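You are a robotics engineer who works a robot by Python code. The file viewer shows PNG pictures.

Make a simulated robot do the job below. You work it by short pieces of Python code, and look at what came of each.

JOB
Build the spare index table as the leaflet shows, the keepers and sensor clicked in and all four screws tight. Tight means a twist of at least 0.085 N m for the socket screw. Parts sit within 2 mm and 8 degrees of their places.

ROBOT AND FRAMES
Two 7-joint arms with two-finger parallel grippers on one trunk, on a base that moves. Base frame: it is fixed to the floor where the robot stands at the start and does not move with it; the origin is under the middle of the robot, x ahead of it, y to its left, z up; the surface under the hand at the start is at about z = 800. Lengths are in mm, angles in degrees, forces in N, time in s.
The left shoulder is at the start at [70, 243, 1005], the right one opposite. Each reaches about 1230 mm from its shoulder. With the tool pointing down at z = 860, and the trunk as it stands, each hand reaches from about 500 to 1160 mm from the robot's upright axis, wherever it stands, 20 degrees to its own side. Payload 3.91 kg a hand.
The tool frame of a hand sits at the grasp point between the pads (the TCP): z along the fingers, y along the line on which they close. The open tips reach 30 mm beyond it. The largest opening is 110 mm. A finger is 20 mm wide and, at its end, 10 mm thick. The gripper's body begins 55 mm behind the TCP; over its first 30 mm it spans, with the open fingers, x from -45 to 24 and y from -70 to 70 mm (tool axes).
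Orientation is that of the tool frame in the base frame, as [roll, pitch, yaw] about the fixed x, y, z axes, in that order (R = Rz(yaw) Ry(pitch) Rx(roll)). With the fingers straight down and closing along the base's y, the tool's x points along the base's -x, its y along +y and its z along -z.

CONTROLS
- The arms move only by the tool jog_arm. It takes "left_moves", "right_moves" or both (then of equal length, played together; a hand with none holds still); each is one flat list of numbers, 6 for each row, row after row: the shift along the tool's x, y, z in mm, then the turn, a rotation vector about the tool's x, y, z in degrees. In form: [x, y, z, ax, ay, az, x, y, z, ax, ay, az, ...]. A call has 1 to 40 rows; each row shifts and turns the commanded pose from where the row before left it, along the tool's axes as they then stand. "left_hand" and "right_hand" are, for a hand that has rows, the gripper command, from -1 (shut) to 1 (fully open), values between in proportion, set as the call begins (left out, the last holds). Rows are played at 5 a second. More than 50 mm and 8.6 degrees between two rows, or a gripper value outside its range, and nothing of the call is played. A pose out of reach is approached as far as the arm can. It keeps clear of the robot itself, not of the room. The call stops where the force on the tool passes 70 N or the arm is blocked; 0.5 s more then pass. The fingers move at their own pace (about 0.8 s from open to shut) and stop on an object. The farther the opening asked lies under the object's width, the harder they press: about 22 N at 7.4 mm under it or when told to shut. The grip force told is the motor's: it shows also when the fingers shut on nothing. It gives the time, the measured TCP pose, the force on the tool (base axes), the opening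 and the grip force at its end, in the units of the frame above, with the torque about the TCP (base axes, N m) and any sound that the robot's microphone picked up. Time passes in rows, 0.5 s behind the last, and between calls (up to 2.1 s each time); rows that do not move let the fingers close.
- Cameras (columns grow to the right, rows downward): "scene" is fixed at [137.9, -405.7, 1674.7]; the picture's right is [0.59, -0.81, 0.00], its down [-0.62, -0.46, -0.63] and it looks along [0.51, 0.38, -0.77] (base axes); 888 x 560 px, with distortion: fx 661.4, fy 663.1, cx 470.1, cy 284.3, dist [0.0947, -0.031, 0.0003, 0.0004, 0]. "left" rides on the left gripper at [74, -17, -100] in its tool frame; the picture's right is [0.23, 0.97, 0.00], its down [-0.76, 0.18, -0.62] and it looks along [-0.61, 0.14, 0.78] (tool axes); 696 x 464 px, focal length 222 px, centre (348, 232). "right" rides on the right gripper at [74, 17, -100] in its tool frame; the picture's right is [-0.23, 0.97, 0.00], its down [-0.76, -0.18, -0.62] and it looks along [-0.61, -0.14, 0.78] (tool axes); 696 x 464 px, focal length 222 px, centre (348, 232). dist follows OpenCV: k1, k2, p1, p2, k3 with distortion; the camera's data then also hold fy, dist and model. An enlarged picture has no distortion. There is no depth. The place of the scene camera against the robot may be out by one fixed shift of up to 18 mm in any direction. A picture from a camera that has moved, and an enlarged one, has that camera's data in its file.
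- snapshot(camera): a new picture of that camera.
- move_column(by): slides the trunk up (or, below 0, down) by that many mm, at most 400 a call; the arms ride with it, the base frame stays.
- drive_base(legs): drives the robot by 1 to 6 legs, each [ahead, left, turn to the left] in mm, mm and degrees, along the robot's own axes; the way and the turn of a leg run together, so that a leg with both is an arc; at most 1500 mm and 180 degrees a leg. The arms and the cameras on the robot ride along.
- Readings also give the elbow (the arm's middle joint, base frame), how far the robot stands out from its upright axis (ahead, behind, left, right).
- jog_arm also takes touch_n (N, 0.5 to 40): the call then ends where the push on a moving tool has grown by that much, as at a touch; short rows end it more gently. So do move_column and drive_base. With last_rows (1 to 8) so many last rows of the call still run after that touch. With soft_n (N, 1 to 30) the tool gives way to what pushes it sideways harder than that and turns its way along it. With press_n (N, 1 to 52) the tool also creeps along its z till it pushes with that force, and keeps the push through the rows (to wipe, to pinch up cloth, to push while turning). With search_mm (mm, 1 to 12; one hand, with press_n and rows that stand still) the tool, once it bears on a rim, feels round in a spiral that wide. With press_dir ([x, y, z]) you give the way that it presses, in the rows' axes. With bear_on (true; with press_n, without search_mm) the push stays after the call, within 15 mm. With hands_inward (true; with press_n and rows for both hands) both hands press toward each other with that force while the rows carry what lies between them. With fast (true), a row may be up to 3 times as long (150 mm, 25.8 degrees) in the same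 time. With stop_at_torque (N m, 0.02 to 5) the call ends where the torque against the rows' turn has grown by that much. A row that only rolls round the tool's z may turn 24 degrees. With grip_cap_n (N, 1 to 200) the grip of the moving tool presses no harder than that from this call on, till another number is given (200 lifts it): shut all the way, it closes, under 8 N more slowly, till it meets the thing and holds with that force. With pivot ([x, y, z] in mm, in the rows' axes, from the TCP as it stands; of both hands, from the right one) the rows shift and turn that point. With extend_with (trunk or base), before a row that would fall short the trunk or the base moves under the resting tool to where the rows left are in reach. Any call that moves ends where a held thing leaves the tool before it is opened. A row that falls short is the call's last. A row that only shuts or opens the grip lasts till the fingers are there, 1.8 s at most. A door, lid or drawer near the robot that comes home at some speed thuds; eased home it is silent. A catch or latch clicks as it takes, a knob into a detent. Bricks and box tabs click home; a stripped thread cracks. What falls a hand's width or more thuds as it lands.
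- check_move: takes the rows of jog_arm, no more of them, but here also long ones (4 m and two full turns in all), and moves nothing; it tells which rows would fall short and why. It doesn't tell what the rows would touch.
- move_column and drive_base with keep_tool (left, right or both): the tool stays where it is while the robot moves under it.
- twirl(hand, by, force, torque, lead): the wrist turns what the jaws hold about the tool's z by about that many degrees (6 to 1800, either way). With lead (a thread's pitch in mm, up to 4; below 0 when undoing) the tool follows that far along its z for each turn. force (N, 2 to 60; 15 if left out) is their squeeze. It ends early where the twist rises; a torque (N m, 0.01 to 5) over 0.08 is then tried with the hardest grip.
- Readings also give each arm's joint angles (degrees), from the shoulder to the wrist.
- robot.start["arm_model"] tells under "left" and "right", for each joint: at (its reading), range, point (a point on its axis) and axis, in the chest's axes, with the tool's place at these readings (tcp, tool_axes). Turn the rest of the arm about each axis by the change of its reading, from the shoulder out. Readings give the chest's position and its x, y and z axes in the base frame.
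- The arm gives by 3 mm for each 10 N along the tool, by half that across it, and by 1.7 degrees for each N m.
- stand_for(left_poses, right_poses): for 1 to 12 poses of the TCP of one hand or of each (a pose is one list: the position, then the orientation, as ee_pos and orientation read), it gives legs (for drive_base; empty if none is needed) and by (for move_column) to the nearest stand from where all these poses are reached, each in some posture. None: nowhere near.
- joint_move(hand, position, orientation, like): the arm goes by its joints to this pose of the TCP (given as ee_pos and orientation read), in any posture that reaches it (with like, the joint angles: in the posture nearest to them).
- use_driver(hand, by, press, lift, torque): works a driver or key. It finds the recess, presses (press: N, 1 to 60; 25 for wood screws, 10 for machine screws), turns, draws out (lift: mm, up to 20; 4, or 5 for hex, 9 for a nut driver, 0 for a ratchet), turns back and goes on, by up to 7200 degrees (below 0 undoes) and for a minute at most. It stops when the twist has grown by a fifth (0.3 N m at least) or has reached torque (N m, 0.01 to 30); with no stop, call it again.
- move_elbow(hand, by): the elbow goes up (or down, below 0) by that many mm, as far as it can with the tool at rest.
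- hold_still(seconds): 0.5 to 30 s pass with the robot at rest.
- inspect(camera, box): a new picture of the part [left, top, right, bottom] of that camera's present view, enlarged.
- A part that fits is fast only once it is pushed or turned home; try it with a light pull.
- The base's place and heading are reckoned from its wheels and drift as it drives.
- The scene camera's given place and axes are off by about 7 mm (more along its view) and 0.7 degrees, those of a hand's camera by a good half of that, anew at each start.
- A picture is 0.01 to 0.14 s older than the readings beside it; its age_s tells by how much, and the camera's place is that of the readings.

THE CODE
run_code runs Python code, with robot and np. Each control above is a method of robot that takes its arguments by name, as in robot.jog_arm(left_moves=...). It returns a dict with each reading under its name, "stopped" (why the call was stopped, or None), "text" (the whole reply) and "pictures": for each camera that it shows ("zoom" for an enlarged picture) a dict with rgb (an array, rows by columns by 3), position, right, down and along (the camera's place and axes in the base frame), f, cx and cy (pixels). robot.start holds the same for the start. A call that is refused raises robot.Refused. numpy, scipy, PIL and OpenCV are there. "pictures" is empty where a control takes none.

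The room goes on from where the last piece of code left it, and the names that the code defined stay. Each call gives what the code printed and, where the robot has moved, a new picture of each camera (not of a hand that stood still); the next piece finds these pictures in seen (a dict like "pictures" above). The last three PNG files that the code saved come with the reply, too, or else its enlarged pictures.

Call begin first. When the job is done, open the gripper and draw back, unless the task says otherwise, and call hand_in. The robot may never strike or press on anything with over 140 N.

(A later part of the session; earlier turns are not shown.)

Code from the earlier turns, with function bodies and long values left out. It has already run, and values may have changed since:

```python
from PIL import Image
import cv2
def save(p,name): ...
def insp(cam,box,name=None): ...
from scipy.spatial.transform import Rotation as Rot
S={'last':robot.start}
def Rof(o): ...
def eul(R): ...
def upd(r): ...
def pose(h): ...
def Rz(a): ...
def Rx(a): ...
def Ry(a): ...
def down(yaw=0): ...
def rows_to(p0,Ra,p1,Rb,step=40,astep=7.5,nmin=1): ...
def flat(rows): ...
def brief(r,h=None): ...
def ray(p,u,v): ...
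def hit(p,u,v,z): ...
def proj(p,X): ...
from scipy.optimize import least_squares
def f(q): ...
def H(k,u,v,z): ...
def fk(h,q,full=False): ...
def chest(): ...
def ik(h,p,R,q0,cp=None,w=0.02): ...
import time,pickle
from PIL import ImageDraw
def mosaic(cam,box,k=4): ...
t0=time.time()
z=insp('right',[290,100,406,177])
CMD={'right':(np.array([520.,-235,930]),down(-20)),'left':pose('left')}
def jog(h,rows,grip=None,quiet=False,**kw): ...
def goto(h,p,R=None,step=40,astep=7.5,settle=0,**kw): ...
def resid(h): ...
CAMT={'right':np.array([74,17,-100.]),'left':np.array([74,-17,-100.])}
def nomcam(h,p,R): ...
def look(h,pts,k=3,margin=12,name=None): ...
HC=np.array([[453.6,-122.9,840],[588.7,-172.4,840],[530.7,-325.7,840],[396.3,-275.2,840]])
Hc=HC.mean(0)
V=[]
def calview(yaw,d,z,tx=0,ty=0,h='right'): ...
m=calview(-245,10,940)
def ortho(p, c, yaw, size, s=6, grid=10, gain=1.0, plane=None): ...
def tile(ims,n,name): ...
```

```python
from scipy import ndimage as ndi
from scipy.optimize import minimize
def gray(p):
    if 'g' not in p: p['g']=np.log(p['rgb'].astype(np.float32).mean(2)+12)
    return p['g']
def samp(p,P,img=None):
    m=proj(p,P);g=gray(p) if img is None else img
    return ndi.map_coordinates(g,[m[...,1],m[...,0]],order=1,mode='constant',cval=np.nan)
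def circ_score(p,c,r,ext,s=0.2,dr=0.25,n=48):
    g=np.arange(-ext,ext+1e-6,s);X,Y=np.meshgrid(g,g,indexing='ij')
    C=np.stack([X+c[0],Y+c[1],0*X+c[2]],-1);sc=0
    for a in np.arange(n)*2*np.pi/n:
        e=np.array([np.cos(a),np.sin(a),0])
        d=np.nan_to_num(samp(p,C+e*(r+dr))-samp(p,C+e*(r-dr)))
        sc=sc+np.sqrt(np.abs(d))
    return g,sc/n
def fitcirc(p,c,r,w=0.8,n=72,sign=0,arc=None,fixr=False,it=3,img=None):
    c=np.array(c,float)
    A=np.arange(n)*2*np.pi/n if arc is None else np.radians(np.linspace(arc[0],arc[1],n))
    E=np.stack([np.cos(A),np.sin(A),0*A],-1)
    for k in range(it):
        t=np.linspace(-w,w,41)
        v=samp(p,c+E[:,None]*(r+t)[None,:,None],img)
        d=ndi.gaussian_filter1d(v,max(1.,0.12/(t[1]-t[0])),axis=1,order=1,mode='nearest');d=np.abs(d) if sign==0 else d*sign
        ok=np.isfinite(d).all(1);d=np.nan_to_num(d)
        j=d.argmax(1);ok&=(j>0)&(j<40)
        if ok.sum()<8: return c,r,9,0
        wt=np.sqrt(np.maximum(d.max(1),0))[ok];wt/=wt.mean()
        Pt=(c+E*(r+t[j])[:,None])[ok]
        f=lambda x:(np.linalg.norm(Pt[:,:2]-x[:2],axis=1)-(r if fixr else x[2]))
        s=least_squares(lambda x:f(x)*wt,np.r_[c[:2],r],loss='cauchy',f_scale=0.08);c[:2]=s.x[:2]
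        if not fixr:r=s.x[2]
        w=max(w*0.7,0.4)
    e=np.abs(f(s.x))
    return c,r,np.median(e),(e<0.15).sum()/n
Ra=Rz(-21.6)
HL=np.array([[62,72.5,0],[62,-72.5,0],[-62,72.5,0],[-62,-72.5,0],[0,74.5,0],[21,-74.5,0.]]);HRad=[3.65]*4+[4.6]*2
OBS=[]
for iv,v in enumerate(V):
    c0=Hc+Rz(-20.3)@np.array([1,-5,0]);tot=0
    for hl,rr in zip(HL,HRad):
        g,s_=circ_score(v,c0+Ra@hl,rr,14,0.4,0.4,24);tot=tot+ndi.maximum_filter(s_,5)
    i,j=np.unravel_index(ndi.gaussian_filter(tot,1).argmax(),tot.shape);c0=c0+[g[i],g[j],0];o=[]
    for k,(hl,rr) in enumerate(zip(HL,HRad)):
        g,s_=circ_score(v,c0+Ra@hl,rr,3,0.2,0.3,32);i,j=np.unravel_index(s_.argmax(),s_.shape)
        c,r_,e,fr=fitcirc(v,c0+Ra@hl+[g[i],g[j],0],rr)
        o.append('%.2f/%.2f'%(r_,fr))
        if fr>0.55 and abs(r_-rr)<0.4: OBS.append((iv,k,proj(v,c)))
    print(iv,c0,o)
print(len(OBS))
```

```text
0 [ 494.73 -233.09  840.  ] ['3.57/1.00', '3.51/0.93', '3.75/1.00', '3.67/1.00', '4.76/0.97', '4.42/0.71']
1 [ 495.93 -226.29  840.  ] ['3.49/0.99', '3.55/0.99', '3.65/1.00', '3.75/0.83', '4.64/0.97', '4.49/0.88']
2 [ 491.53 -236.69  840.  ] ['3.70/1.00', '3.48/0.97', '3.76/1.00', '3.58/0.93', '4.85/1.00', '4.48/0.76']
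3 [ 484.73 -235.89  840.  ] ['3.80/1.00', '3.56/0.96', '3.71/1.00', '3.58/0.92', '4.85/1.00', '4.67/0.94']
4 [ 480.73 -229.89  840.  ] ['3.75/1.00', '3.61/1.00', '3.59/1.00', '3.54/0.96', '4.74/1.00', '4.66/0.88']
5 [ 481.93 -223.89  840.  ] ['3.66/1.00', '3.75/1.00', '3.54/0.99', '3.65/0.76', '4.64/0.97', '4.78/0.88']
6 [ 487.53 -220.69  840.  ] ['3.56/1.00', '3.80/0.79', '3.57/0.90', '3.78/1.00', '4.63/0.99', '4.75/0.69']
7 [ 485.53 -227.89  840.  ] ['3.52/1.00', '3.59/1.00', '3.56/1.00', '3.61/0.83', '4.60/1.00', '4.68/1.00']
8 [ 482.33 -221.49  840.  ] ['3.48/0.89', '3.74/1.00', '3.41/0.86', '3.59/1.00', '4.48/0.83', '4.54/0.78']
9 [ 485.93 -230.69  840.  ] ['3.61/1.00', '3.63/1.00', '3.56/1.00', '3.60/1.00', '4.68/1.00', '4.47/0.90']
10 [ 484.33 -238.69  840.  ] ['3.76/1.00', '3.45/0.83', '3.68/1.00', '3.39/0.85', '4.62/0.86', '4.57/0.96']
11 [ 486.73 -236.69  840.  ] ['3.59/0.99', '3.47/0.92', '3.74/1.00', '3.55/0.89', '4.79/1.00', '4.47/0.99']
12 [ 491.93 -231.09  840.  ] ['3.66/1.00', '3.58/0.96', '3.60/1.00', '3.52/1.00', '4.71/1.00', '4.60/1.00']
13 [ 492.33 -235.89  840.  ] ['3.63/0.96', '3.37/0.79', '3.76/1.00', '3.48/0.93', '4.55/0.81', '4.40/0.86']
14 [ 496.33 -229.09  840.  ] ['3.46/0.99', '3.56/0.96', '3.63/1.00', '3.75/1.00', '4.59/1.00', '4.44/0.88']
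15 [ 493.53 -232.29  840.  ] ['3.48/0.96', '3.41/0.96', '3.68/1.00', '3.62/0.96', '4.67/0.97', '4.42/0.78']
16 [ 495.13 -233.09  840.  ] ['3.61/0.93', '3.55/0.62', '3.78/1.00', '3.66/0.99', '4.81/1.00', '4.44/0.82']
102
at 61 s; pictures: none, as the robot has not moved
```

```python
def camM(p):
    M=np.array([p['right'],p['down'],p['along']]).T;U,_,Vt=np.linalg.svd(M);return np.array(p['position'],float),U@Vt
def withcam(p,o,M):
    q=dict(p);q['position']=o;q['right'],q['down'],q['along']=M.T;return q
def rv(a): return Rot.from_rotvec(np.radians(a)).as_matrix()
# nominal mount from the reported data
Ms=[Rot.from_matrix(v['ee'][1].T@camM(v)[1]) for v in V];MN=Rot.concatenate(Ms).mean().as_matrix()
TN=np.mean([v['ee'][1].T@(camM(v)[0]-v['ee'][0]) for v in V],0);print(TN,MN*1000,np.std([v['ee'][1].T@(camM(v)[0]-v['ee'][0]) for v in V],0))
def toolof(v):
    o,M=camM(v);R=M@MN.T;return o-R@TN,R
def model(x,fs=True):
    dt,dr=x[:3],x[3:6];Hh=np.c_[x[6:18].reshape(6,2),np.zeros(6)];Hh[:,2]=x[18]+(Hh[:,:2]-Hc[:2])@x[19:21]
    cams=[]
    for i,v in enumerate(V):
        p,R=toolof(v);e=x[22+6*i:28+6*i];p=p+e[:3];R=rv(e[3:])@R
        q=withcam(v,p+R@(TN+dt),R@MN@rv(dr));q['f']=v['f']*(1+x[21]);cams.append(q)
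    return Hh,cams
def res(x):
    Hh,cams=model(x);out=[(proj(cams[i],Hh[k])-uv)/0.25 for i,k,uv in OBS]
    e=x[22:].reshape(-1,6)
    return np.r_[np.ravel(out),(e[:,:3]/0.55).ravel(),(e[:,3:]/0.13).ravel(),x[21]/0.01]
x0=np.r_[np.zeros(6),(np.array([488,-230,0])+HL@Ra.T)[:,:2].ravel(),838,0,0,0,np.zeros(6*len(V))]
s=least_squares(res,x0,loss='soft_l1');x=s.x
cov=np.linalg.inv(s.jac.T@s.jac);sd=np.sqrt(np.diag(cov))
print('dt',x[:3],sd[:3],'dr',x[3:6],sd[3:6],'z',x[18],sd[18],'tilt',np.degrees(x[19:21]),'f',x[21]*100,sd[21]*100)
print('rms px',np.sqrt(np.mean(s.fun[:2*len(OBS)]**2))*.25)
Hh,cams=model(x);print(Hh)
e=x[22:].reshape(-1,6);print(e,e.std(0))
print('vs cmd');ec=[]
for i,v in enumerate(V):
    p,R=toolof(v);p=p+e[i,:3];R=rv(e[i,3:])@R;ec.append(np.r_[p-v['cmd'][0],np.degrees(Rot.from_matrix(R@v['cmd'][1].T).as_rotvec())])
print(np.array(ec),np.std(ec,0))
```

```text
[  73.33   17.49 -101.  ] [[-227.65 -761.15 -607.32]
 [ 973.74 -178.08 -141.82]
 [  -0.2  -623.65  781.7 ]] [1.35 1.54 1.02]
dt [3.75 1.83 2.53] [0.69 0.31 2.02] dr [-0.08 -0.1  -0.65] [0.04 0.1  0.12] z 848.2065753647252 0.6642976559293673 tilt [-0.01 -0.03] f 0.0613447662989725 0.06628759439235016
rms px 0.11414155308846906
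[[ 568.07 -185.46  848.18]
 [ 519.02 -313.44  848.25]
 [ 458.63 -143.53  848.17]
 [ 409.61 -271.48  848.24]
 [ 514.05 -162.66  848.17]
 [ 482.17 -301.42  848.25]]
[[ 0.32  0.34 -0.26  0.05  0.01 -0.01]
 [ 0.16 -0.71  0.04  0.    0.01  0.01]
 [-0.99  0.27 -0.76  0.05  0.05  0.01]
 [-0.69  0.09 -1.2   0.06 -0.05 -0.04]
 [ 0.53 -0.23  0.64 -0.07 -0.04 -0.01]
 [ 0.18 -0.54 -0.28 -0.02  0.    0.04]
 [-0.78  0.06 -1.35 -0.   -0.   -0.06]
 [-0.51  0.31  1.44  0.08  0.08 -0.05]
 [ 0.47 -0.05  0.96  0.02 -0.03  0.02]
 [-0.13 -0.77 -0.47 -0.05 -0.05 -0.06]
 [-0.9   0.06  0.45  0.    0.04 -0.01]
 [ 0.86  0.2  -0.1   0.    0.01  0.07]
 [-0.16  0.74  0.31 -0.02 -0.01  0.03]
 [ 1.47 -0.15  0.18 -0.07  0.01  0.06]
 [ 0.16 -0.02 -0.37 -0.07  0.02  0.1 ]
 [ 0.7  -0.05  0.1   0.04 -0.06 -0.04]
 [-0.67  0.12  0.47 -0.04 -0.02 -0.06]] [0.67 0.37 0.7  0.05 0.04 0.05]
vs cmd
[[ 0.74 -1.53  0.61  0.24 -0.17  0.13]
 [ 0.72 -1.45 -0.01  0.08 -0.08 -0.1 ]
 [ 0.46 -0.84 -0.54  0.02 -0.21 -0.07]
 [ 0.34 -0.73 -0.12 -0.08 -0.17  0.08]
 [ 1.05 -0.44 -0.61  0.17 -0.51  0.04]
 [ 1.41 -0.91 -0.16 -0.15 -0.17 -0.05]
 [ 0.94 -0.66 -0.07 -0.19 -0.35  0.07]
 [ 0.73 -0.25 -0.14 -0.04 -0.34  0.06]
 [ 0.82 -0.5   0.02 -0.01 -0.41 -0.14]
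 [ 0.57 -0.41 -0.01  0.26 -0.13 -0.31]
 [-0.1  -0.41  0.43  0.2  -0.54 -0.23]
 [ 1.07 -0.15 -0.03  0.1  -0.11 -0.18]
 [ 0.11 -1.04  0.44  0.12 -0.24  0.04]
 [ 0.35 -0.71  0.96 -0.08 -0.48 -0.07]
 [ 0.67 -1.55  0.06 -0.08 -0.37 -0.15]
 [ 0.8  -1.07 -0.2   0.13 -0.21 -0.13]
 [ 1.93 -1.26  0.3   0.08 -0.21 -0.13]] [0.46 0.43 0.38 0.13 0.14 0.12]
at 61 s; pictures: none, as the robot has not moved
```

```python
ee_=[]
for i,v in enumerate(V):
    p,R=toolof(v);p=p+e[i,:3];R=rv(e[i,3:])@R;ee_.append(np.r_[v['ee'][0]-p,np.degrees(Rot.from_matrix(v['ee'][1]@R.T).as_rotvec())])
print(np.array(ee_),np.mean(ee_,0),np.std(ee_,0))
Hc=Hh[:4].mean(0);HC=Hc+(Hh[:4]-Hc)*1.15
def calview2(p,R,h='right',k=4):
    r=goto(h,p,R,settle=8,quiet=True);e=resid(h);print(r['stopped'],e[0],e[1],r[h+'_joint angles'])
    m=look(h,HC,k,6);V.append(m);return m
for d in [(0,130,150),(0,-130,150),(-20,0,280),(0,170,230),(0,-170,230),(-130,0,230)]:
    calview2(Hc+Rz(-21)@np.array(d),down(-21))
for d in [(0,130,150),(0,-130,150)]:
    calview2(Hc+Rz(-111)@np.array(d),down(-111))
calview(-111,0,1000,ty=40);calview(-111,0,1000,tx=35);calview(-21,0,1000,tx=-38);calview(-21,0,1000,tx=35);calview(-21,0,980,ty=42)
```

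```text
[[-2.16  1.8   0.19  0.01 -0.03 -0.13]
 [-1.81  3.27  0.21  0.1   0.17  0.  ]
 [-1.21  0.55  1.14  0.02  0.12  0.07]
 [-0.64  2.18 -0.28  0.02 -0.02  0.02]
 [-1.31  1.02 -0.29 -0.14 -0.03 -0.04]
 [-1.94  0.64 -0.94  0.08 -0.01 -0.05]
 [-1.84  1.04 -0.83  0.13 -0.01  0.23]
 [-1.77  0.7  -0.25 -0.01 -0.07 -0.02]
 [-2.85  1.08 -0.21  0.09  0.06  0.15]
 [-2.39  0.75 -0.19  0.02  0.02 -0.09]
 [-0.76  1.31  0.12  0.14  0.   -0.07]
 [-1.78  1.01  0.54 -0.04 -0.02 -0.02]
 [-0.39  0.93  0.7   0.01  0.08 -0.02]
 [ 0.03  2.16 -0.55  0.   -0.03 -0.03]
 [-0.1  -0.26 -0.45 -0.05 -0.01 -0.05]
 [-0.92  0.12 -1.   -0.01 -0.04  0.03]
 [-0.25  0.95 -0.2   0.04 -0.04  0.03]] [-1.3   1.13 -0.13  0.02  0.01  0.  ] [0.83 0.81 0.56 0.07 0.06 0.08]
None [0.38 0.81 0.99] [-0.11 -0.28  0.  ] [99.7, 47.7, -105.7, 121.9, -89.7, 79.1, -85.6]
None [-1.14  1.74 -0.51] [-0.01 -0.32  0.  ] [102.5, 79.0, -108.3, 131.2, -92.6, 83.5, -107.0]
None [-1.06  1.21  1.09] [-0.11 -0.28  0.  ] [111.2, 63.5, -101.7, 130.0, -78.8, 89.3, -93.4]
None [-0.85  0.77  0.39] [-0.11 -0.28  0.  ] [105.7, 43.4, -103.0, 119.2, -81.8, 82.4, -84.9]
None [-1.61  0.19 -1.81] [-0.01 -0.32  0.  ] [108.7, 84.1, -103.6, 131.2, -85.8, 92.0, -112.0]
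None [-1.37  2.29 -0.51] [-0.11 -0.28  0.  ] [108.1, 64.0, -103.3, 143.5, -83.6, 85.3, -80.6]
None [-0.6   0.86 -0.21] [ 0.28 -0.11 -0.1 ] [101.6, 59.2, -108.5, 111.8, -88.0, 79.5, -17.3]
None [0.83 0.49 0.69] [-0.05 -0.41  0.1 ] [103.6, 63.2, -109.9, 143.4, -93.3, 80.3, 10.6]
-111 None [-2.78  1.49 -0.58] [-0.02 -0.32 -0.16] [94.4, 89.0, -108.4, 129.4, -74.7, 44.7, -39.7]
-111 None [-0.21 -0.14  0.03] [ 0.08 -0.35 -0.2 ] [100.3, 55.1, -112.6, 101.4, -55.7, 90.1, -28.3]
-21 None [ 0.37  0.14 -2.19] [ 0.09 -0.04  0.  ] [91.1, 88.0, -104.1, 129.4, -76.3, 46.8, -127.2]
-21 None [-0.92 -0.7  -0.77] [ 0.11 -0.26 -0.2 ] [102.5, 37.2, -115.2, 116.1, -84.6, 104.2, -82.2]
-21 None [-1.49 -1.15  0.55] [-0.11 -0.49  0.03] [90.8, 54.6, -104.6, 97.3, -54.8, 95.3, -118.9]
at 108 s; pictures: scene, right, 157_zoom.png, 159_zoom.png, 160_zoom.png
```

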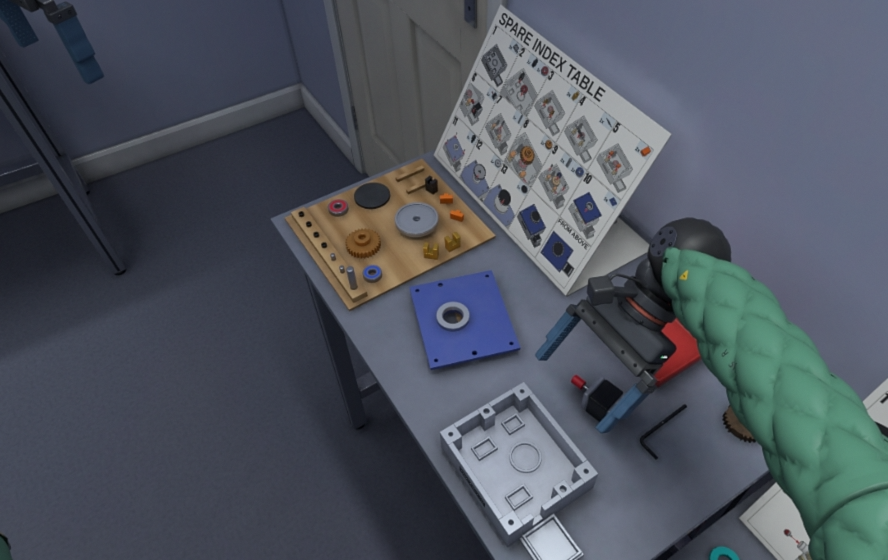

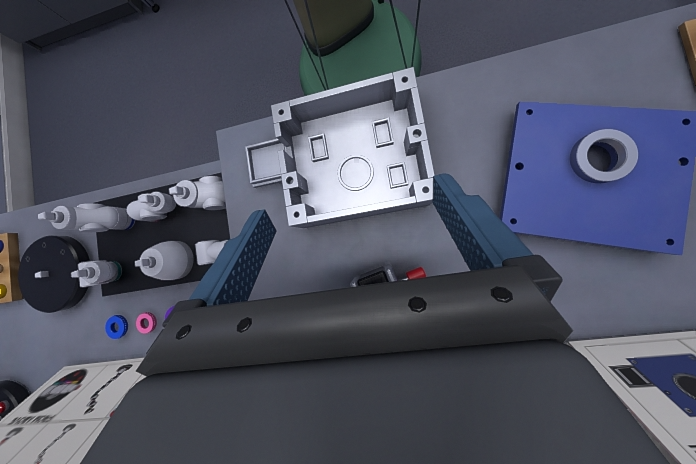

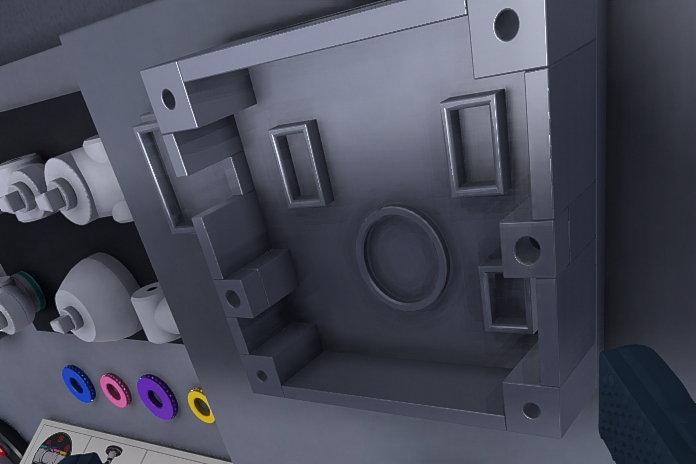

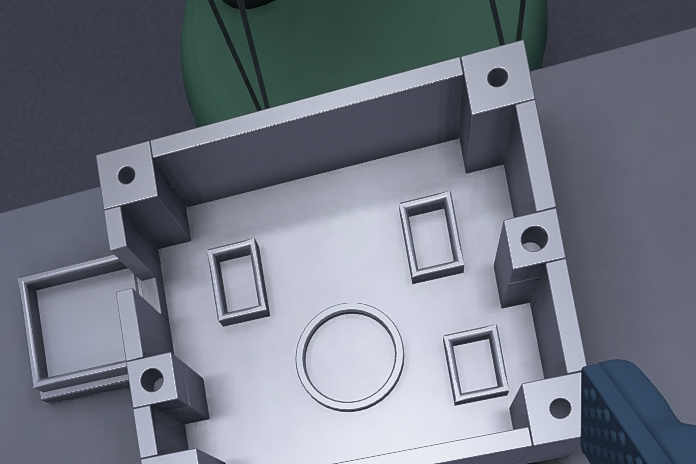

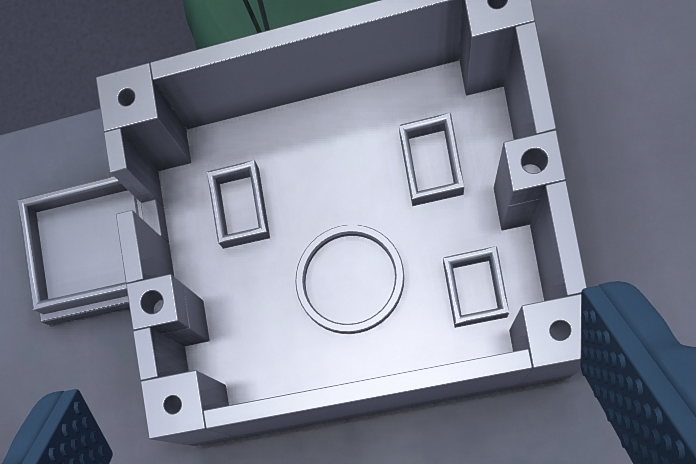

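```python
def blank(): Image.new('RGB',(8,8)).save('n.png')
CAL={'right':dict(dt=x[:3].copy(),dr=x[3:6].copy(),MN=MN,TN=TN,fs=0.)}
def calcam(v,tool=None):
    c=CAL[v['cam']];o,M=camM(v);R=M@c['MN'].T;p=o-R@c['TN']
    if tool is not None:p,R=tool
    q=withcam(v,p+R@(c['TN']+c['dt']),R@c['MN']@rv(c['dr']));q['f']=v['f']*(1+c['fs']);q['tool']=(p,R);return q
HRad=[3.42]*4+[4.38]*2
def findholes(q,Hh,ext=2.5,rad=None,verbose=False):
    out=[];rad=rad or HRad
    for k,(hh,rr) in enumerate(zip(Hh,rad)):
        g,s_=circ_score(q,hh,rr,ext,0.2,0.3,32);i,j=np.unravel_index(s_.argmax(),s_.shape)
        c,r_,e,fr=fitcirc(q,hh+[g[i],g[j],0],rr)
        if verbose:print(k,c,round(r_,2),round(fr,2))
        if fr>0.6 and abs(r_-rr)<0.25: out.append((k,proj(q,c),c))
    return out
OBS=[]
for i,v in enumerate(V):
    gray(v);o=findholes(calcam(v),Hh);OBS+=[(i,k,uv) for k,uv,c in o];print(len(o),end=' ')
def res(x):
    Hh,cams=model(x[:-9]);out=[(proj(cams[i],Hh[k])-uv)/0.2 for i,k,uv in OBS]
    e=x[22:-9].reshape(-1,6);T=[toolof(v) for v in V]
    P=np.array([t[0] for t in T])+e[:,:3]
    a=(P-np.array([v['cmd'][0] for v in V])-x[-9:-6])/0.5
    b=(np.array([v['ee'][0] for v in V])-P-x[-6:-3])/0.75
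    c=np.array([np.degrees(Rot.from_matrix(v['ee'][1]@(rv(e[i,3:])@T[i][1]).T).as_rotvec()) for i,v in enumerate(V)])/0.08
    return np.r_[np.ravel(out),(e[:,:3]/0.7).ravel(),(e[:,3:]/0.08).ravel(),a.ravel(),b.ravel(),c.ravel(),x[21]/0.01,x[-3:]]
x0=np.r_[x[:22],np.zeros(6*len(V)+9)]
s=least_squares(res,x0,loss='soft_l1',max_nfev=30);x=s.x
sd=np.sqrt(np.diag(np.linalg.inv(s.jac.T@s.jac)))
print('\ndt',x[:3],sd[:3],'dr',x[3:6],sd[3:6],'z',x[18],sd[18],'tilt',np.degrees(x[19:21]),'f',x[21]*100,sd[21]*100,'off',x[-9:-3])
print('rms px',np.sqrt(np.mean(s.fun[:2*len(OBS)]**2))*.2)
Hh,cams=model(x[:-9]);print(Hh,np.linalg.norm(Hh[0]-Hh[1]),np.linalg.norm(Hh[0]-Hh[2]))
e=x[22:-9].reshape(-1,6);print(e.std(0))
P=np.array([toolof(v)[0] for v in V])+e[:,:3];print(P-np.array([v['cmd'][0] for v in V]))
print(TN+x[:3])
```

```text
6 6 6 6 6 6 6 6 6 6 6 6 6 6 6 6 6 6 6 6 6 6 6 6 6 6 5 6 5 6 
dt [4.25 1.72 1.59] [0.15 0.13 0.37] dr [-0.07 -0.1  -0.64] [0.02 0.03 0.04] z 847.7854262876049 0.31205198765789693 tilt [-0.02 -0.03] f 0.038389082875940485 0.043310889999864786 off [ 0.33 -0.77  0.08 -1.03  1.16 -0.22]
rms px 0.13819989431474047
[[ 568.28 -185.16  847.74]
 [ 518.85 -314.06  847.82]
 [ 458.06 -142.9   847.76]
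 [ 408.67 -271.78  847.83]
 [ 513.88 -162.18  847.75]
 [ 481.73 -301.94  847.82]] 138.050063259539 118.04904822443837
[0.71 0.47 0.66 0.05 0.05 0.04]
[[ 0.54 -1.27  0.6 ]
 [ 0.39 -1.22 -0.01]
 [ 0.38 -0.78 -0.55]
 [ 0.19 -0.84 -0.13]
 [ 0.76 -0.64 -0.62]
 [ 0.91 -1.15 -0.18]
 [ 0.35 -0.74 -0.09]
 [-0.03 -0.36 -0.15]
 [ 0.37 -0.88 -0.06]
 [ 0.38 -0.77 -0.05]
 [-0.15 -0.37  0.5 ]
 [ 0.75 -0.1   0.07]
 [ 0.15 -0.87  0.48]
 [ 0.24 -0.33  0.89]
 [ 0.41 -1.52  0.16]
 [ 0.54 -0.84  0.2 ]
 [ 1.78 -1.09  0.11]
 [ 0.33 -1.39  0.25]
 [ 0.64  0.35  0.42]
 [-0.06  0.14  1.18]
 [ 0.08 -0.1   0.09]
 [-0.52 -0.9  -0.23]
 [-0.   -0.38 -1.82]
 [ 0.39 -0.96  0.06]
 [ 0.86 -0.65  0.11]
 [-0.44  0.08 -0.29]
 [ 0.2  -0.83  0.72]
 [ 0.74 -0.69 -0.47]
 [ 0.35 -1.89 -0.07]
 [-0.1  -1.73  1.04]]
[ 77.58  19.22 -99.41]
at 108 s; pictures: none, as the robot has not moved
```

```python
CAL['right'].update(dt=x[:3].copy(),dr=x[3:6].copy(),fs=x[21])
CMD['right']=(CMD['right'][0]+x[-9:-6],CMD['right'][1]);EEOFF={'right':x[-6:-3].copy(),'left':x[-6:-3].copy()}
def pose(h):
    r=S['last']; return np.array(r[h+'_ee_pos'],float)-EEOFF[h],Rof(r[h+'_orientation'])
d=(Hh[0]+Hh[1]-Hh[2]-Hh[3]);HY=np.degrees(np.arctan2(d[1],d[0]));HO=Hh[:4].mean(0);print(HY,HO)
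def hw(x,y,z=0): return HO+Rz(HY)@np.array([x,y,z],float)
def wh(P): return (np.asarray(P)-HO)@Rz(HY)
HOLES=wh(Hh);print(HOLES)
CAMS=cams
def sweep(views,cfun,size,zs,yaw,s=5):
    sc=[]
    for z in zs:
        ims=[]
        for v in views:
            a=np.asarray(ortho(v,cfun(z),yaw,size,s,grid=0).convert('L'),np.float32);a=np.log(a+12)
            gm=np.hypot(ndi.gaussian_filter(a,1,order=(0,1)),ndi.gaussian_filter(a,1,order=(1,0)));gm=np.sqrt(gm);gm-=gm.mean();ims.append(gm/np.linalg.norm(gm))
        sc.append(np.linalg.norm(np.mean(ims,0))**2)
    return np.array(sc)
vs=[CAMS[i] for i in (0,1,2,3,4,5,7,9,12,16)]
zs=np.arange(-42,-26,0.5)
for n,c in dict(ring=(15,0),s1=(-27,44),s2=(-27,-44),sens=(32,48)).items():
    sc_=sweep(vs,lambda z:hw(c[0],c[1],z),(50,50) if n=='ring' else (36,28),zs,HY);print(n,zs[sc_.argmax()],(sc_*100).round(0))
```

```text
-20.984325415671037 [ 488.47 -228.48  847.79]
[[ 59.01  69.03  -0.05]
 [ 59.02 -69.03   0.03]
 [-59.04  69.01  -0.03]
 [-58.99 -69.01   0.05]
 [ -0.01  71.    -0.04]
 [ 20.02 -71.01   0.04]]
ring -32.5 [37. 37. 38. 38. 38. 38. 38. 39. 39. 41. 42. 44. 48. 52. 55. 59. 61. 63. 64. 65. 65. 60. 54. 49. 45. 40. 37. 34. 32. 30. 29. 28.]
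s1 -29.5 [44. 46. 48. 49. 50. 50. 51. 52. 54. 56. 58. 60. 62. 63. 63. 64. 65. 64. 64. 64. 64. 65. 66. 68. 71. 74. 72. 68. 64. 60. 56. 54.]
s2 -29.0 [32. 33. 33. 34. 35. 36. 37. 40. 42. 44. 46. 46. 47. 48. 48. 48. 49. 49. 50. 51. 52. 54. 57. 60. 63. 65. 66. 63. 60. 57. 54. 52.]
sens -29.5 [32. 34. 35. 36. 37. 38. 40. 41. 43. 46. 49. 52. 54. 55. 56. 57. 57. 56. 56. 56. 56. 56. 58. 60. 63. 65. 64. 61. 56. 52. 48. 45.]
at 108 s; pictures: none, as the robot has not moved
```

```python
def avgortho(views,c,yaw,size,s,grid=5,gain=1.3):
    a=np.median([np.asarray(ortho(v,c,yaw,size,s,grid=0,gain=gain),np.float32) for v in views],0)
    I=Image.fromarray(a.astype(np.uint8));addgrid(I,s,grid);return I
def addgrid(I,s,grid):
    d=ImageDraw.Draw(I,'RGBA');nu,nv=I.size
    for g in np.arange(-int(nu/s/2/grid),int(nu/s/2/grid)+1)*grid:
        u=nu/2-g*s;d.line([u,0,u,nv],fill=(0,255,0,130 if g==0 else 45));d.text((u+2,2),'%g'%g,fill=(255,255,0,255))
    for g in np.arange(-int(nv/s/2/grid),int(nv/s/2/grid)+1)*grid:
        v=nv/2-g*s;d.line([0,v,nu,v],fill=(0,255,0,130 if g==0 else 45));d.text((2,v+1),'%g'%g,fill=(255,255,0,255))
vs2=[CAMS[i] for i in (3,5,7,9,12,29,15)]
avgortho(vs2,hw(0,0,-29.3),HY,(145,170),8,10).save('a.png')
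ortho(CAMS[29],hw(0,-40,0),HY,(150,260),6,10).save('b.png')
for i in (0,3,5,7,9,12):
    for r_ in (17.5,21):
        c,rr,e_,fr=fitcirc(CAMS[i],hw(15,0,-32.3),r_,w=1.2);print(wh(c),round(rr,2),round(fr,2),end=' | ')
    print()
```

```text
[ 15.16   0.26 -32.3 ] 18.04 0.6 | [ 16.08  -0.02 -32.3 ] 22.0 0.74 | 
[ 16.04   0.13 -32.3 ] 18.23 0.78 | [ 15.92   0.16 -32.3 ] 21.81 0.6 | 
[ 16.18  -0.04 -32.3 ] 18.23 0.86 | [ 15.77  -0.02 -32.3 ] 21.69 0.65 | 
[ 15.8   -0.02 -32.3 ] 18.11 0.96 | [ 14.55  -0.   -32.3 ] 20.55 0.35 | 
[ 16.06  -0.15 -32.3 ] 18.16 0.99 | [ 15.99   0.02 -32.3 ] 21.51 0.79 | 
[ 16.1    0.23 -32.3 ] 18.16 0.97 | [ 16.03  -0.05 -32.3 ] 21.49 0.96 |
at 108 s; pictures: a.png, b.png
```

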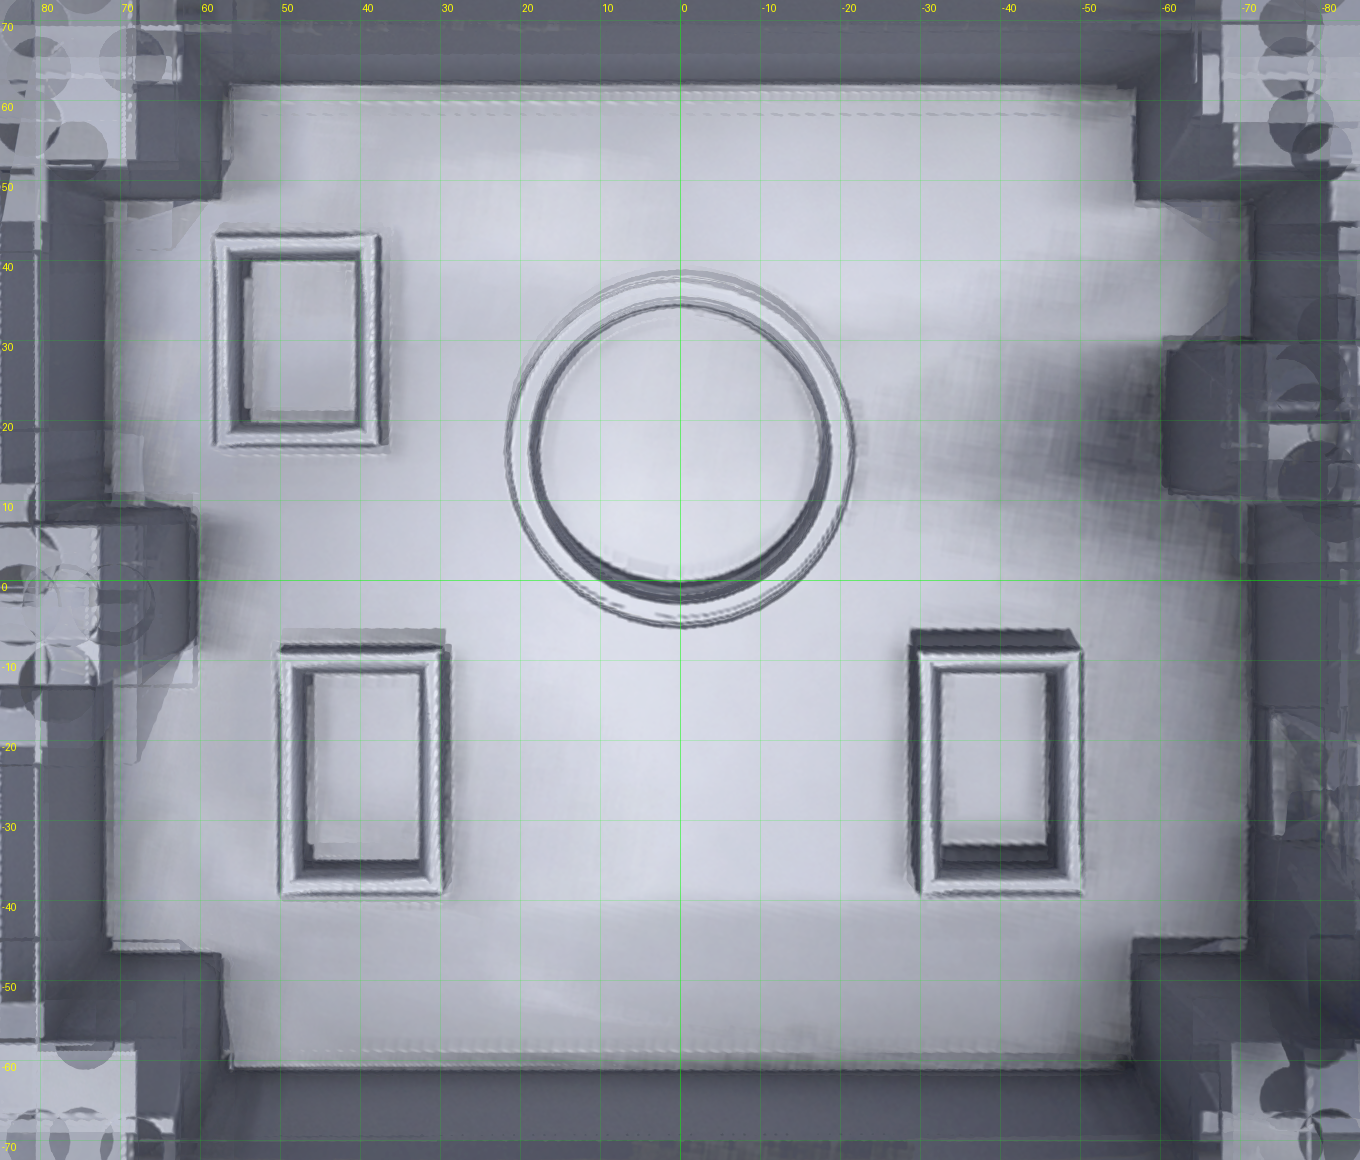

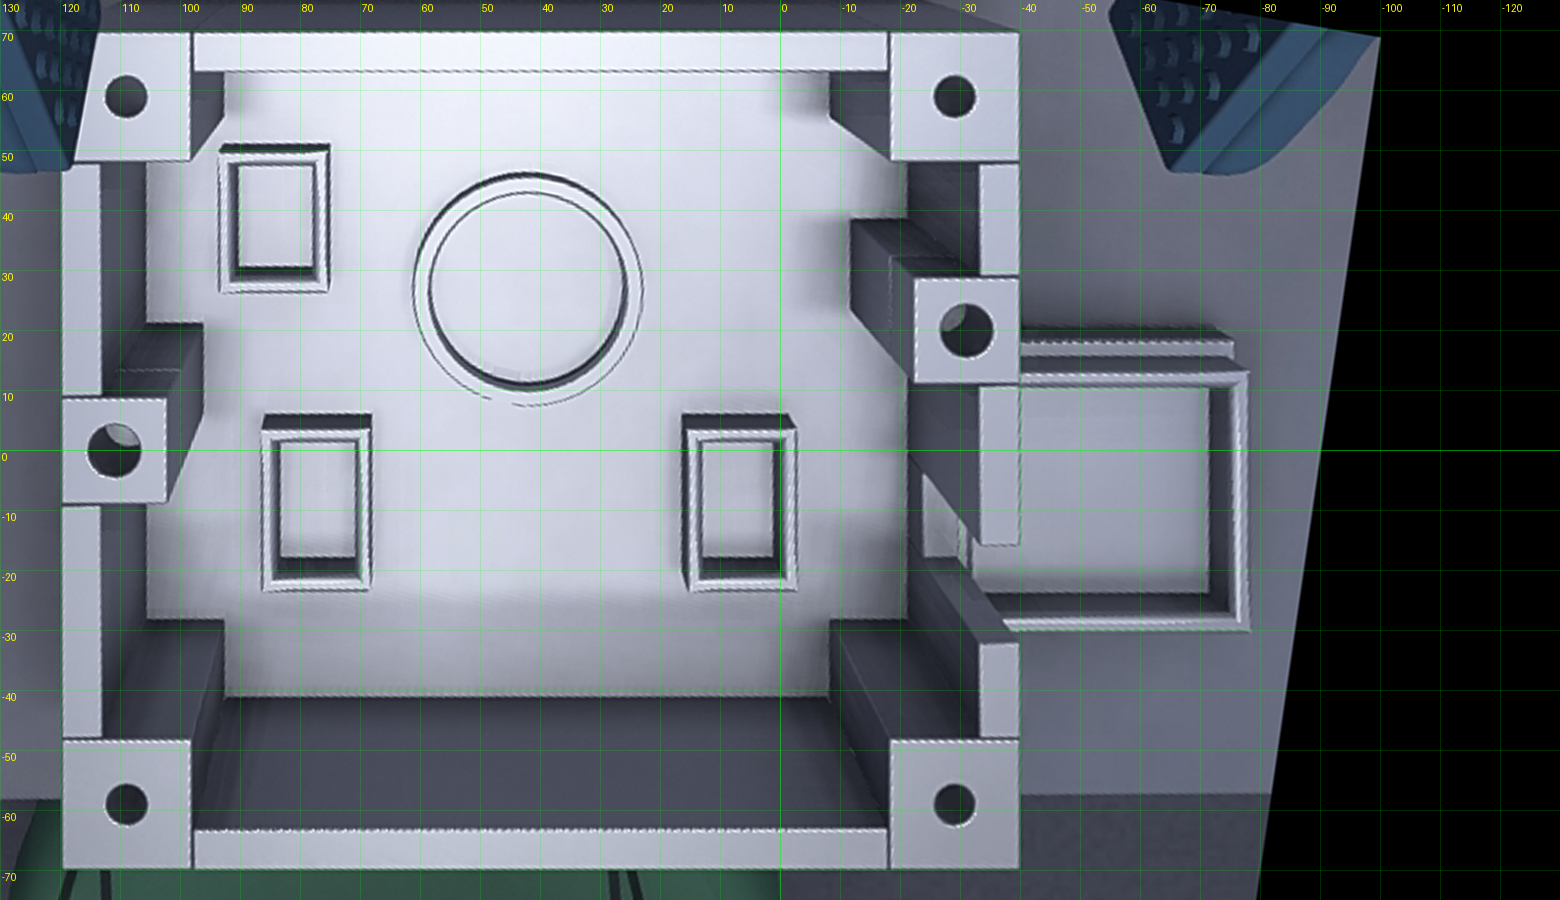

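```python
def view(h,pts,k=4,margin=8):
    m=look(h,pts,k,margin);gray(m)
    # fuse picture reading, ee reading and commanded pose
    q=calcam(m);p,R=q['tool']
    pf=(p*2+m['ee'][0]*1.5+m['cmd'][0]*3)/6.5 if np.linalg.norm(m['cmd'][0]-p)<3.5 else (p+m['ee'][0])/2
    Rf=R@Rot.from_rotvec(Rot.from_matrix(R.T@m['ee'][1]).as_rotvec()*0.4).as_matrix()
    q=calcam(m,(pf,Rf));q['raw']=(p,R);return q
def box3(c,a,b=None,yaw=0):
    b=b or a;return [np.array(c,float)+Rz(yaw)@[i*a,j*b,0] for i in(-1,1) for j in(-1,1)]
def above(h,c,yaw,hz=110,d=0,quiet=True):
    R=down(yaw);return goto(h,np.array(c,float)+[0,0,hz]-R[:,0]*d,R,settle=6,quiet=quiet)
B=[]
goto('right',[600,-100,1020],down(-21),quiet=True)
cB1=[800,160,825];cB2=[660,250,825]
for yaw in (-21,-111,-201):
    r=above('right',cB1,yaw,110,5);print(r['stopped'],resid('right'),r['right_joint angles']);B.append(view('right',box3(cB1,85,85,-21)))
for yaw in (-201,-111,-21):
    r=above('right',cB2,yaw,120,5);print(r['stopped'],resid('right'),r['right_joint angles']);B.append(view('right',box3(cB2,80,110,-21)))
save(B[0],'a.png');save(B[5],'b.png')
```

```text
None (array([ 1.57, -0.87,  1.42]), array([-0.04, -0.09,  0.  ])) [91.3, 9.1, -103.1, 67.5, -84.2, 78.1, -101.1]
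None (array([ 0.93, -1.89,  1.92]), array([-0.2 , -0.24, -0.2 ])) [91.6, 9.2, -105.4, 68.5, -83.5, 76.1, -10.4]
None (array([ 2.3 , -1.25,  0.42]), array([-0.2 , -0.24, -0.3 ])) [93.2, 8.2, -108.5, 68.5, -80.7, 74.1, 79.9]
None (array([ 0.  , -1.35,  0.52]), array([-0.2 , -0.24, -0.3 ])) [96.4, 5.8, -108.1, 84.8, -82.4, 73.1, 98.4]
None (array([ 1.33, -0.09,  1.32]), array([-0.09, -0.5 , -0.1 ])) [93.5, 7.0, -105.4, 85.0, -86.1, 75.1, 8.4]
None (array([ 1.17, -0.67,  0.62]), array([-0.19,  0.07, -0.2 ])) [93.2, 6.8, -103.7, 83.8, -85.9, 76.9, -82.4]
at 130 s; pictures: scene, right, a.png, b.png
```

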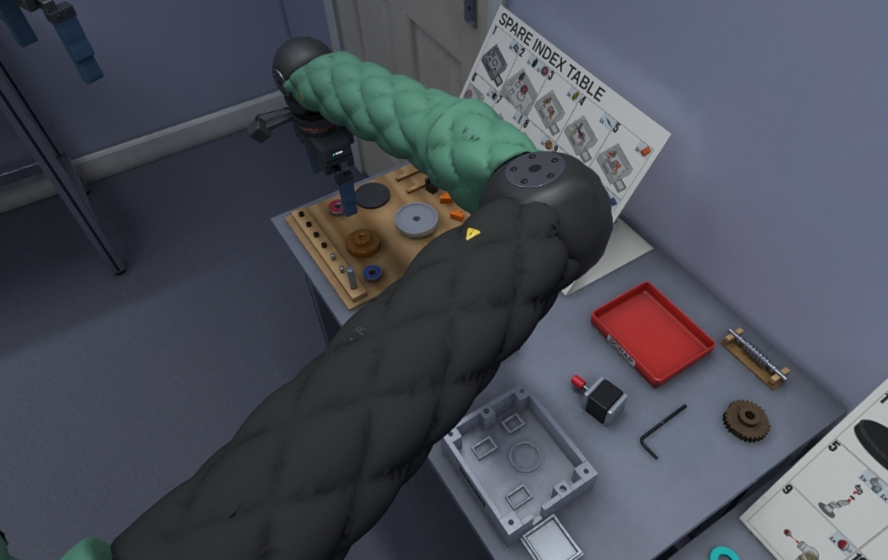

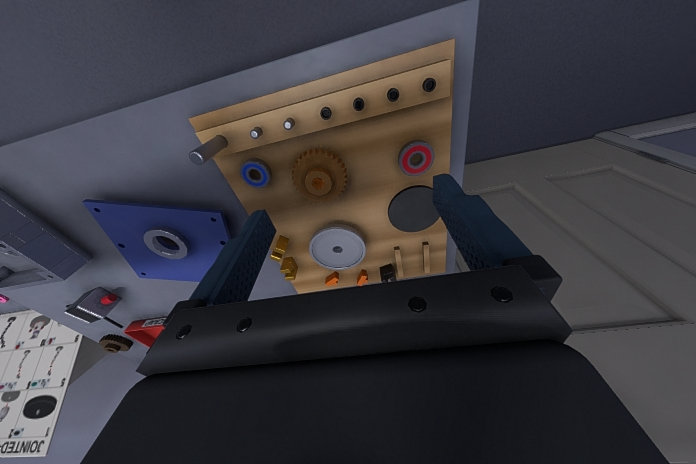

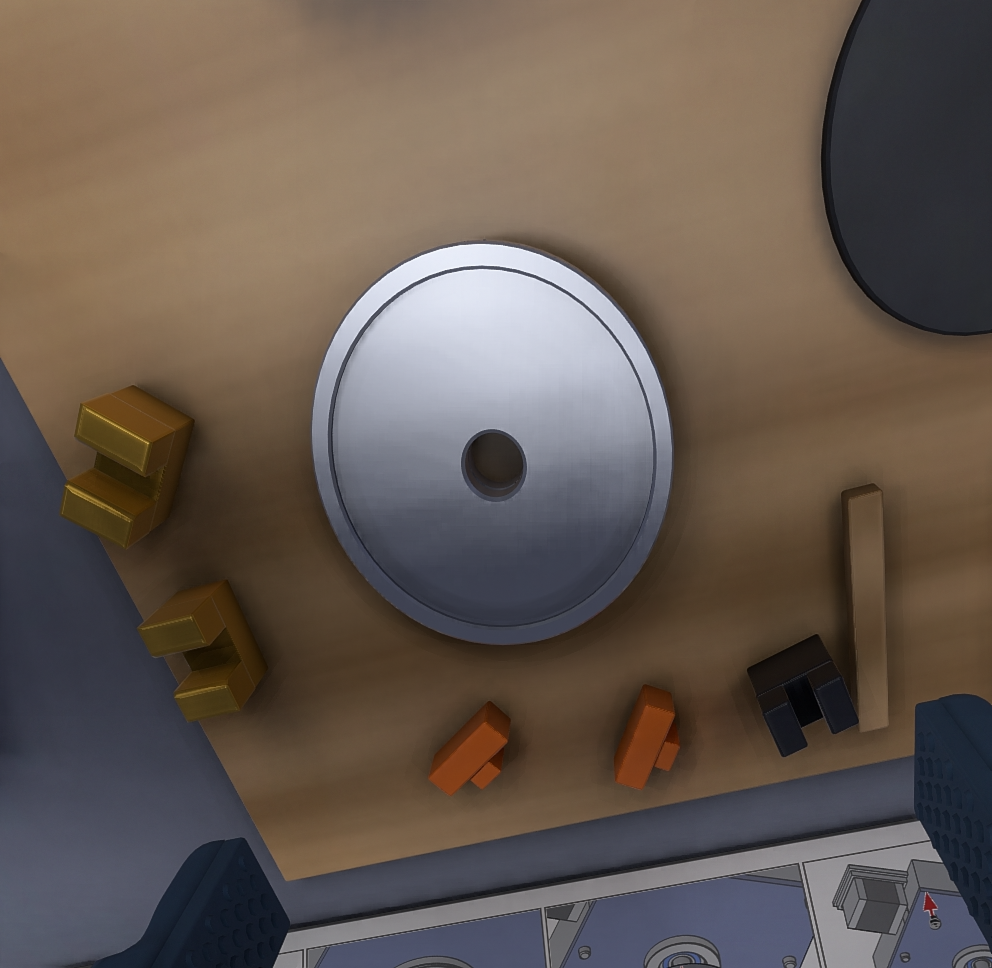

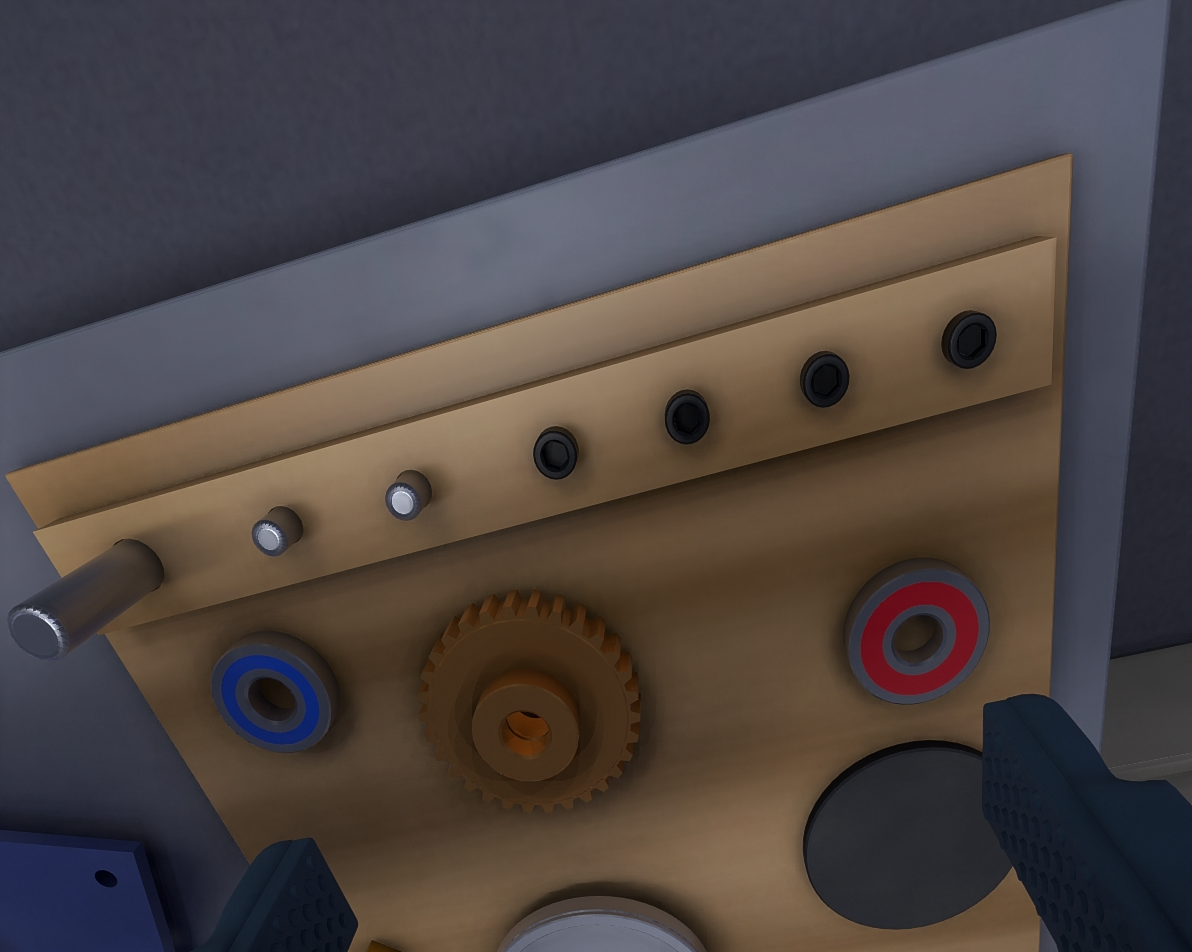

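```python
zs=np.arange(808,850,0.5)
for n,c in dict(sensor=(853,209),k1=(845,167),k2=(822,125),sa1=(722,106),sa2=(762,90),plat=(766,175)).items():
    sc_=sweep(B[:3],lambda z:[c[0],c[1],z],(40,40) if n!='plat' else (90,90),zs,0);print(n,zs[sc_.argmax()],(sc_*100).round(0).astype(int)[::2])
ims=[]
for c in [(853,209,835),(845,167,826),(822,125,826)]:
    for v in B[:3]: ims.append(ortho(v,c,0,48,9,5,gain=1.8))
tile(ims,3,'a.png')
```

```text
sensor 814.5 [45 46 47 46 47 48 50 50 48 47 48 48 46 45 43 42 42 42 42 42 43 42 43 46 46 45 46 47 47 45 41 40 39 38 38 39 39 39 39 38 37 35]
k1 821.0 [47 48 48 49 49 49 50 50 50 51 52 52 54 55 54 55 53 49 46 45 44 41 39 38 40 40 40 39 38 36 36 36 35 34 32 32 33 33 33 33 32 31]
k2 823.0 [55 56 56 56 56 57 57 57 56 57 57 58 60 60 60 62 57 51 47 45 43 41 41 40 40 38 36 36 36 36 36 34 34 34 34 34 34 34 33 32 32 32]
sa1 808.0 [52 51 50 49 49 48 47 46 45 44 43 43 42 41 41 40 39 39 38 39 40 41 41 42 42 42 42 42 42 41 41 41 41 41 40 39 38 38 39 38 38 38]
sa2 808.0 [59 57 56 54 52 51 50 50 51 51 51 49 49 48 47 47 46 45 44 42 41 40 39 39 40 43 43 40 37 36 35 35 36 36 37 39 40 42 44 46 46 46]
plat 825.5 [41 42 43 44 46 47 49 50 51 52 53 53 52 52 54 57 62 66 66 61 55 50 46 45 44 43 43 42 41 40 39 38 37 36 36 35 34 34 33 33 32 32]
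at 130 s; pictures: a.png
```

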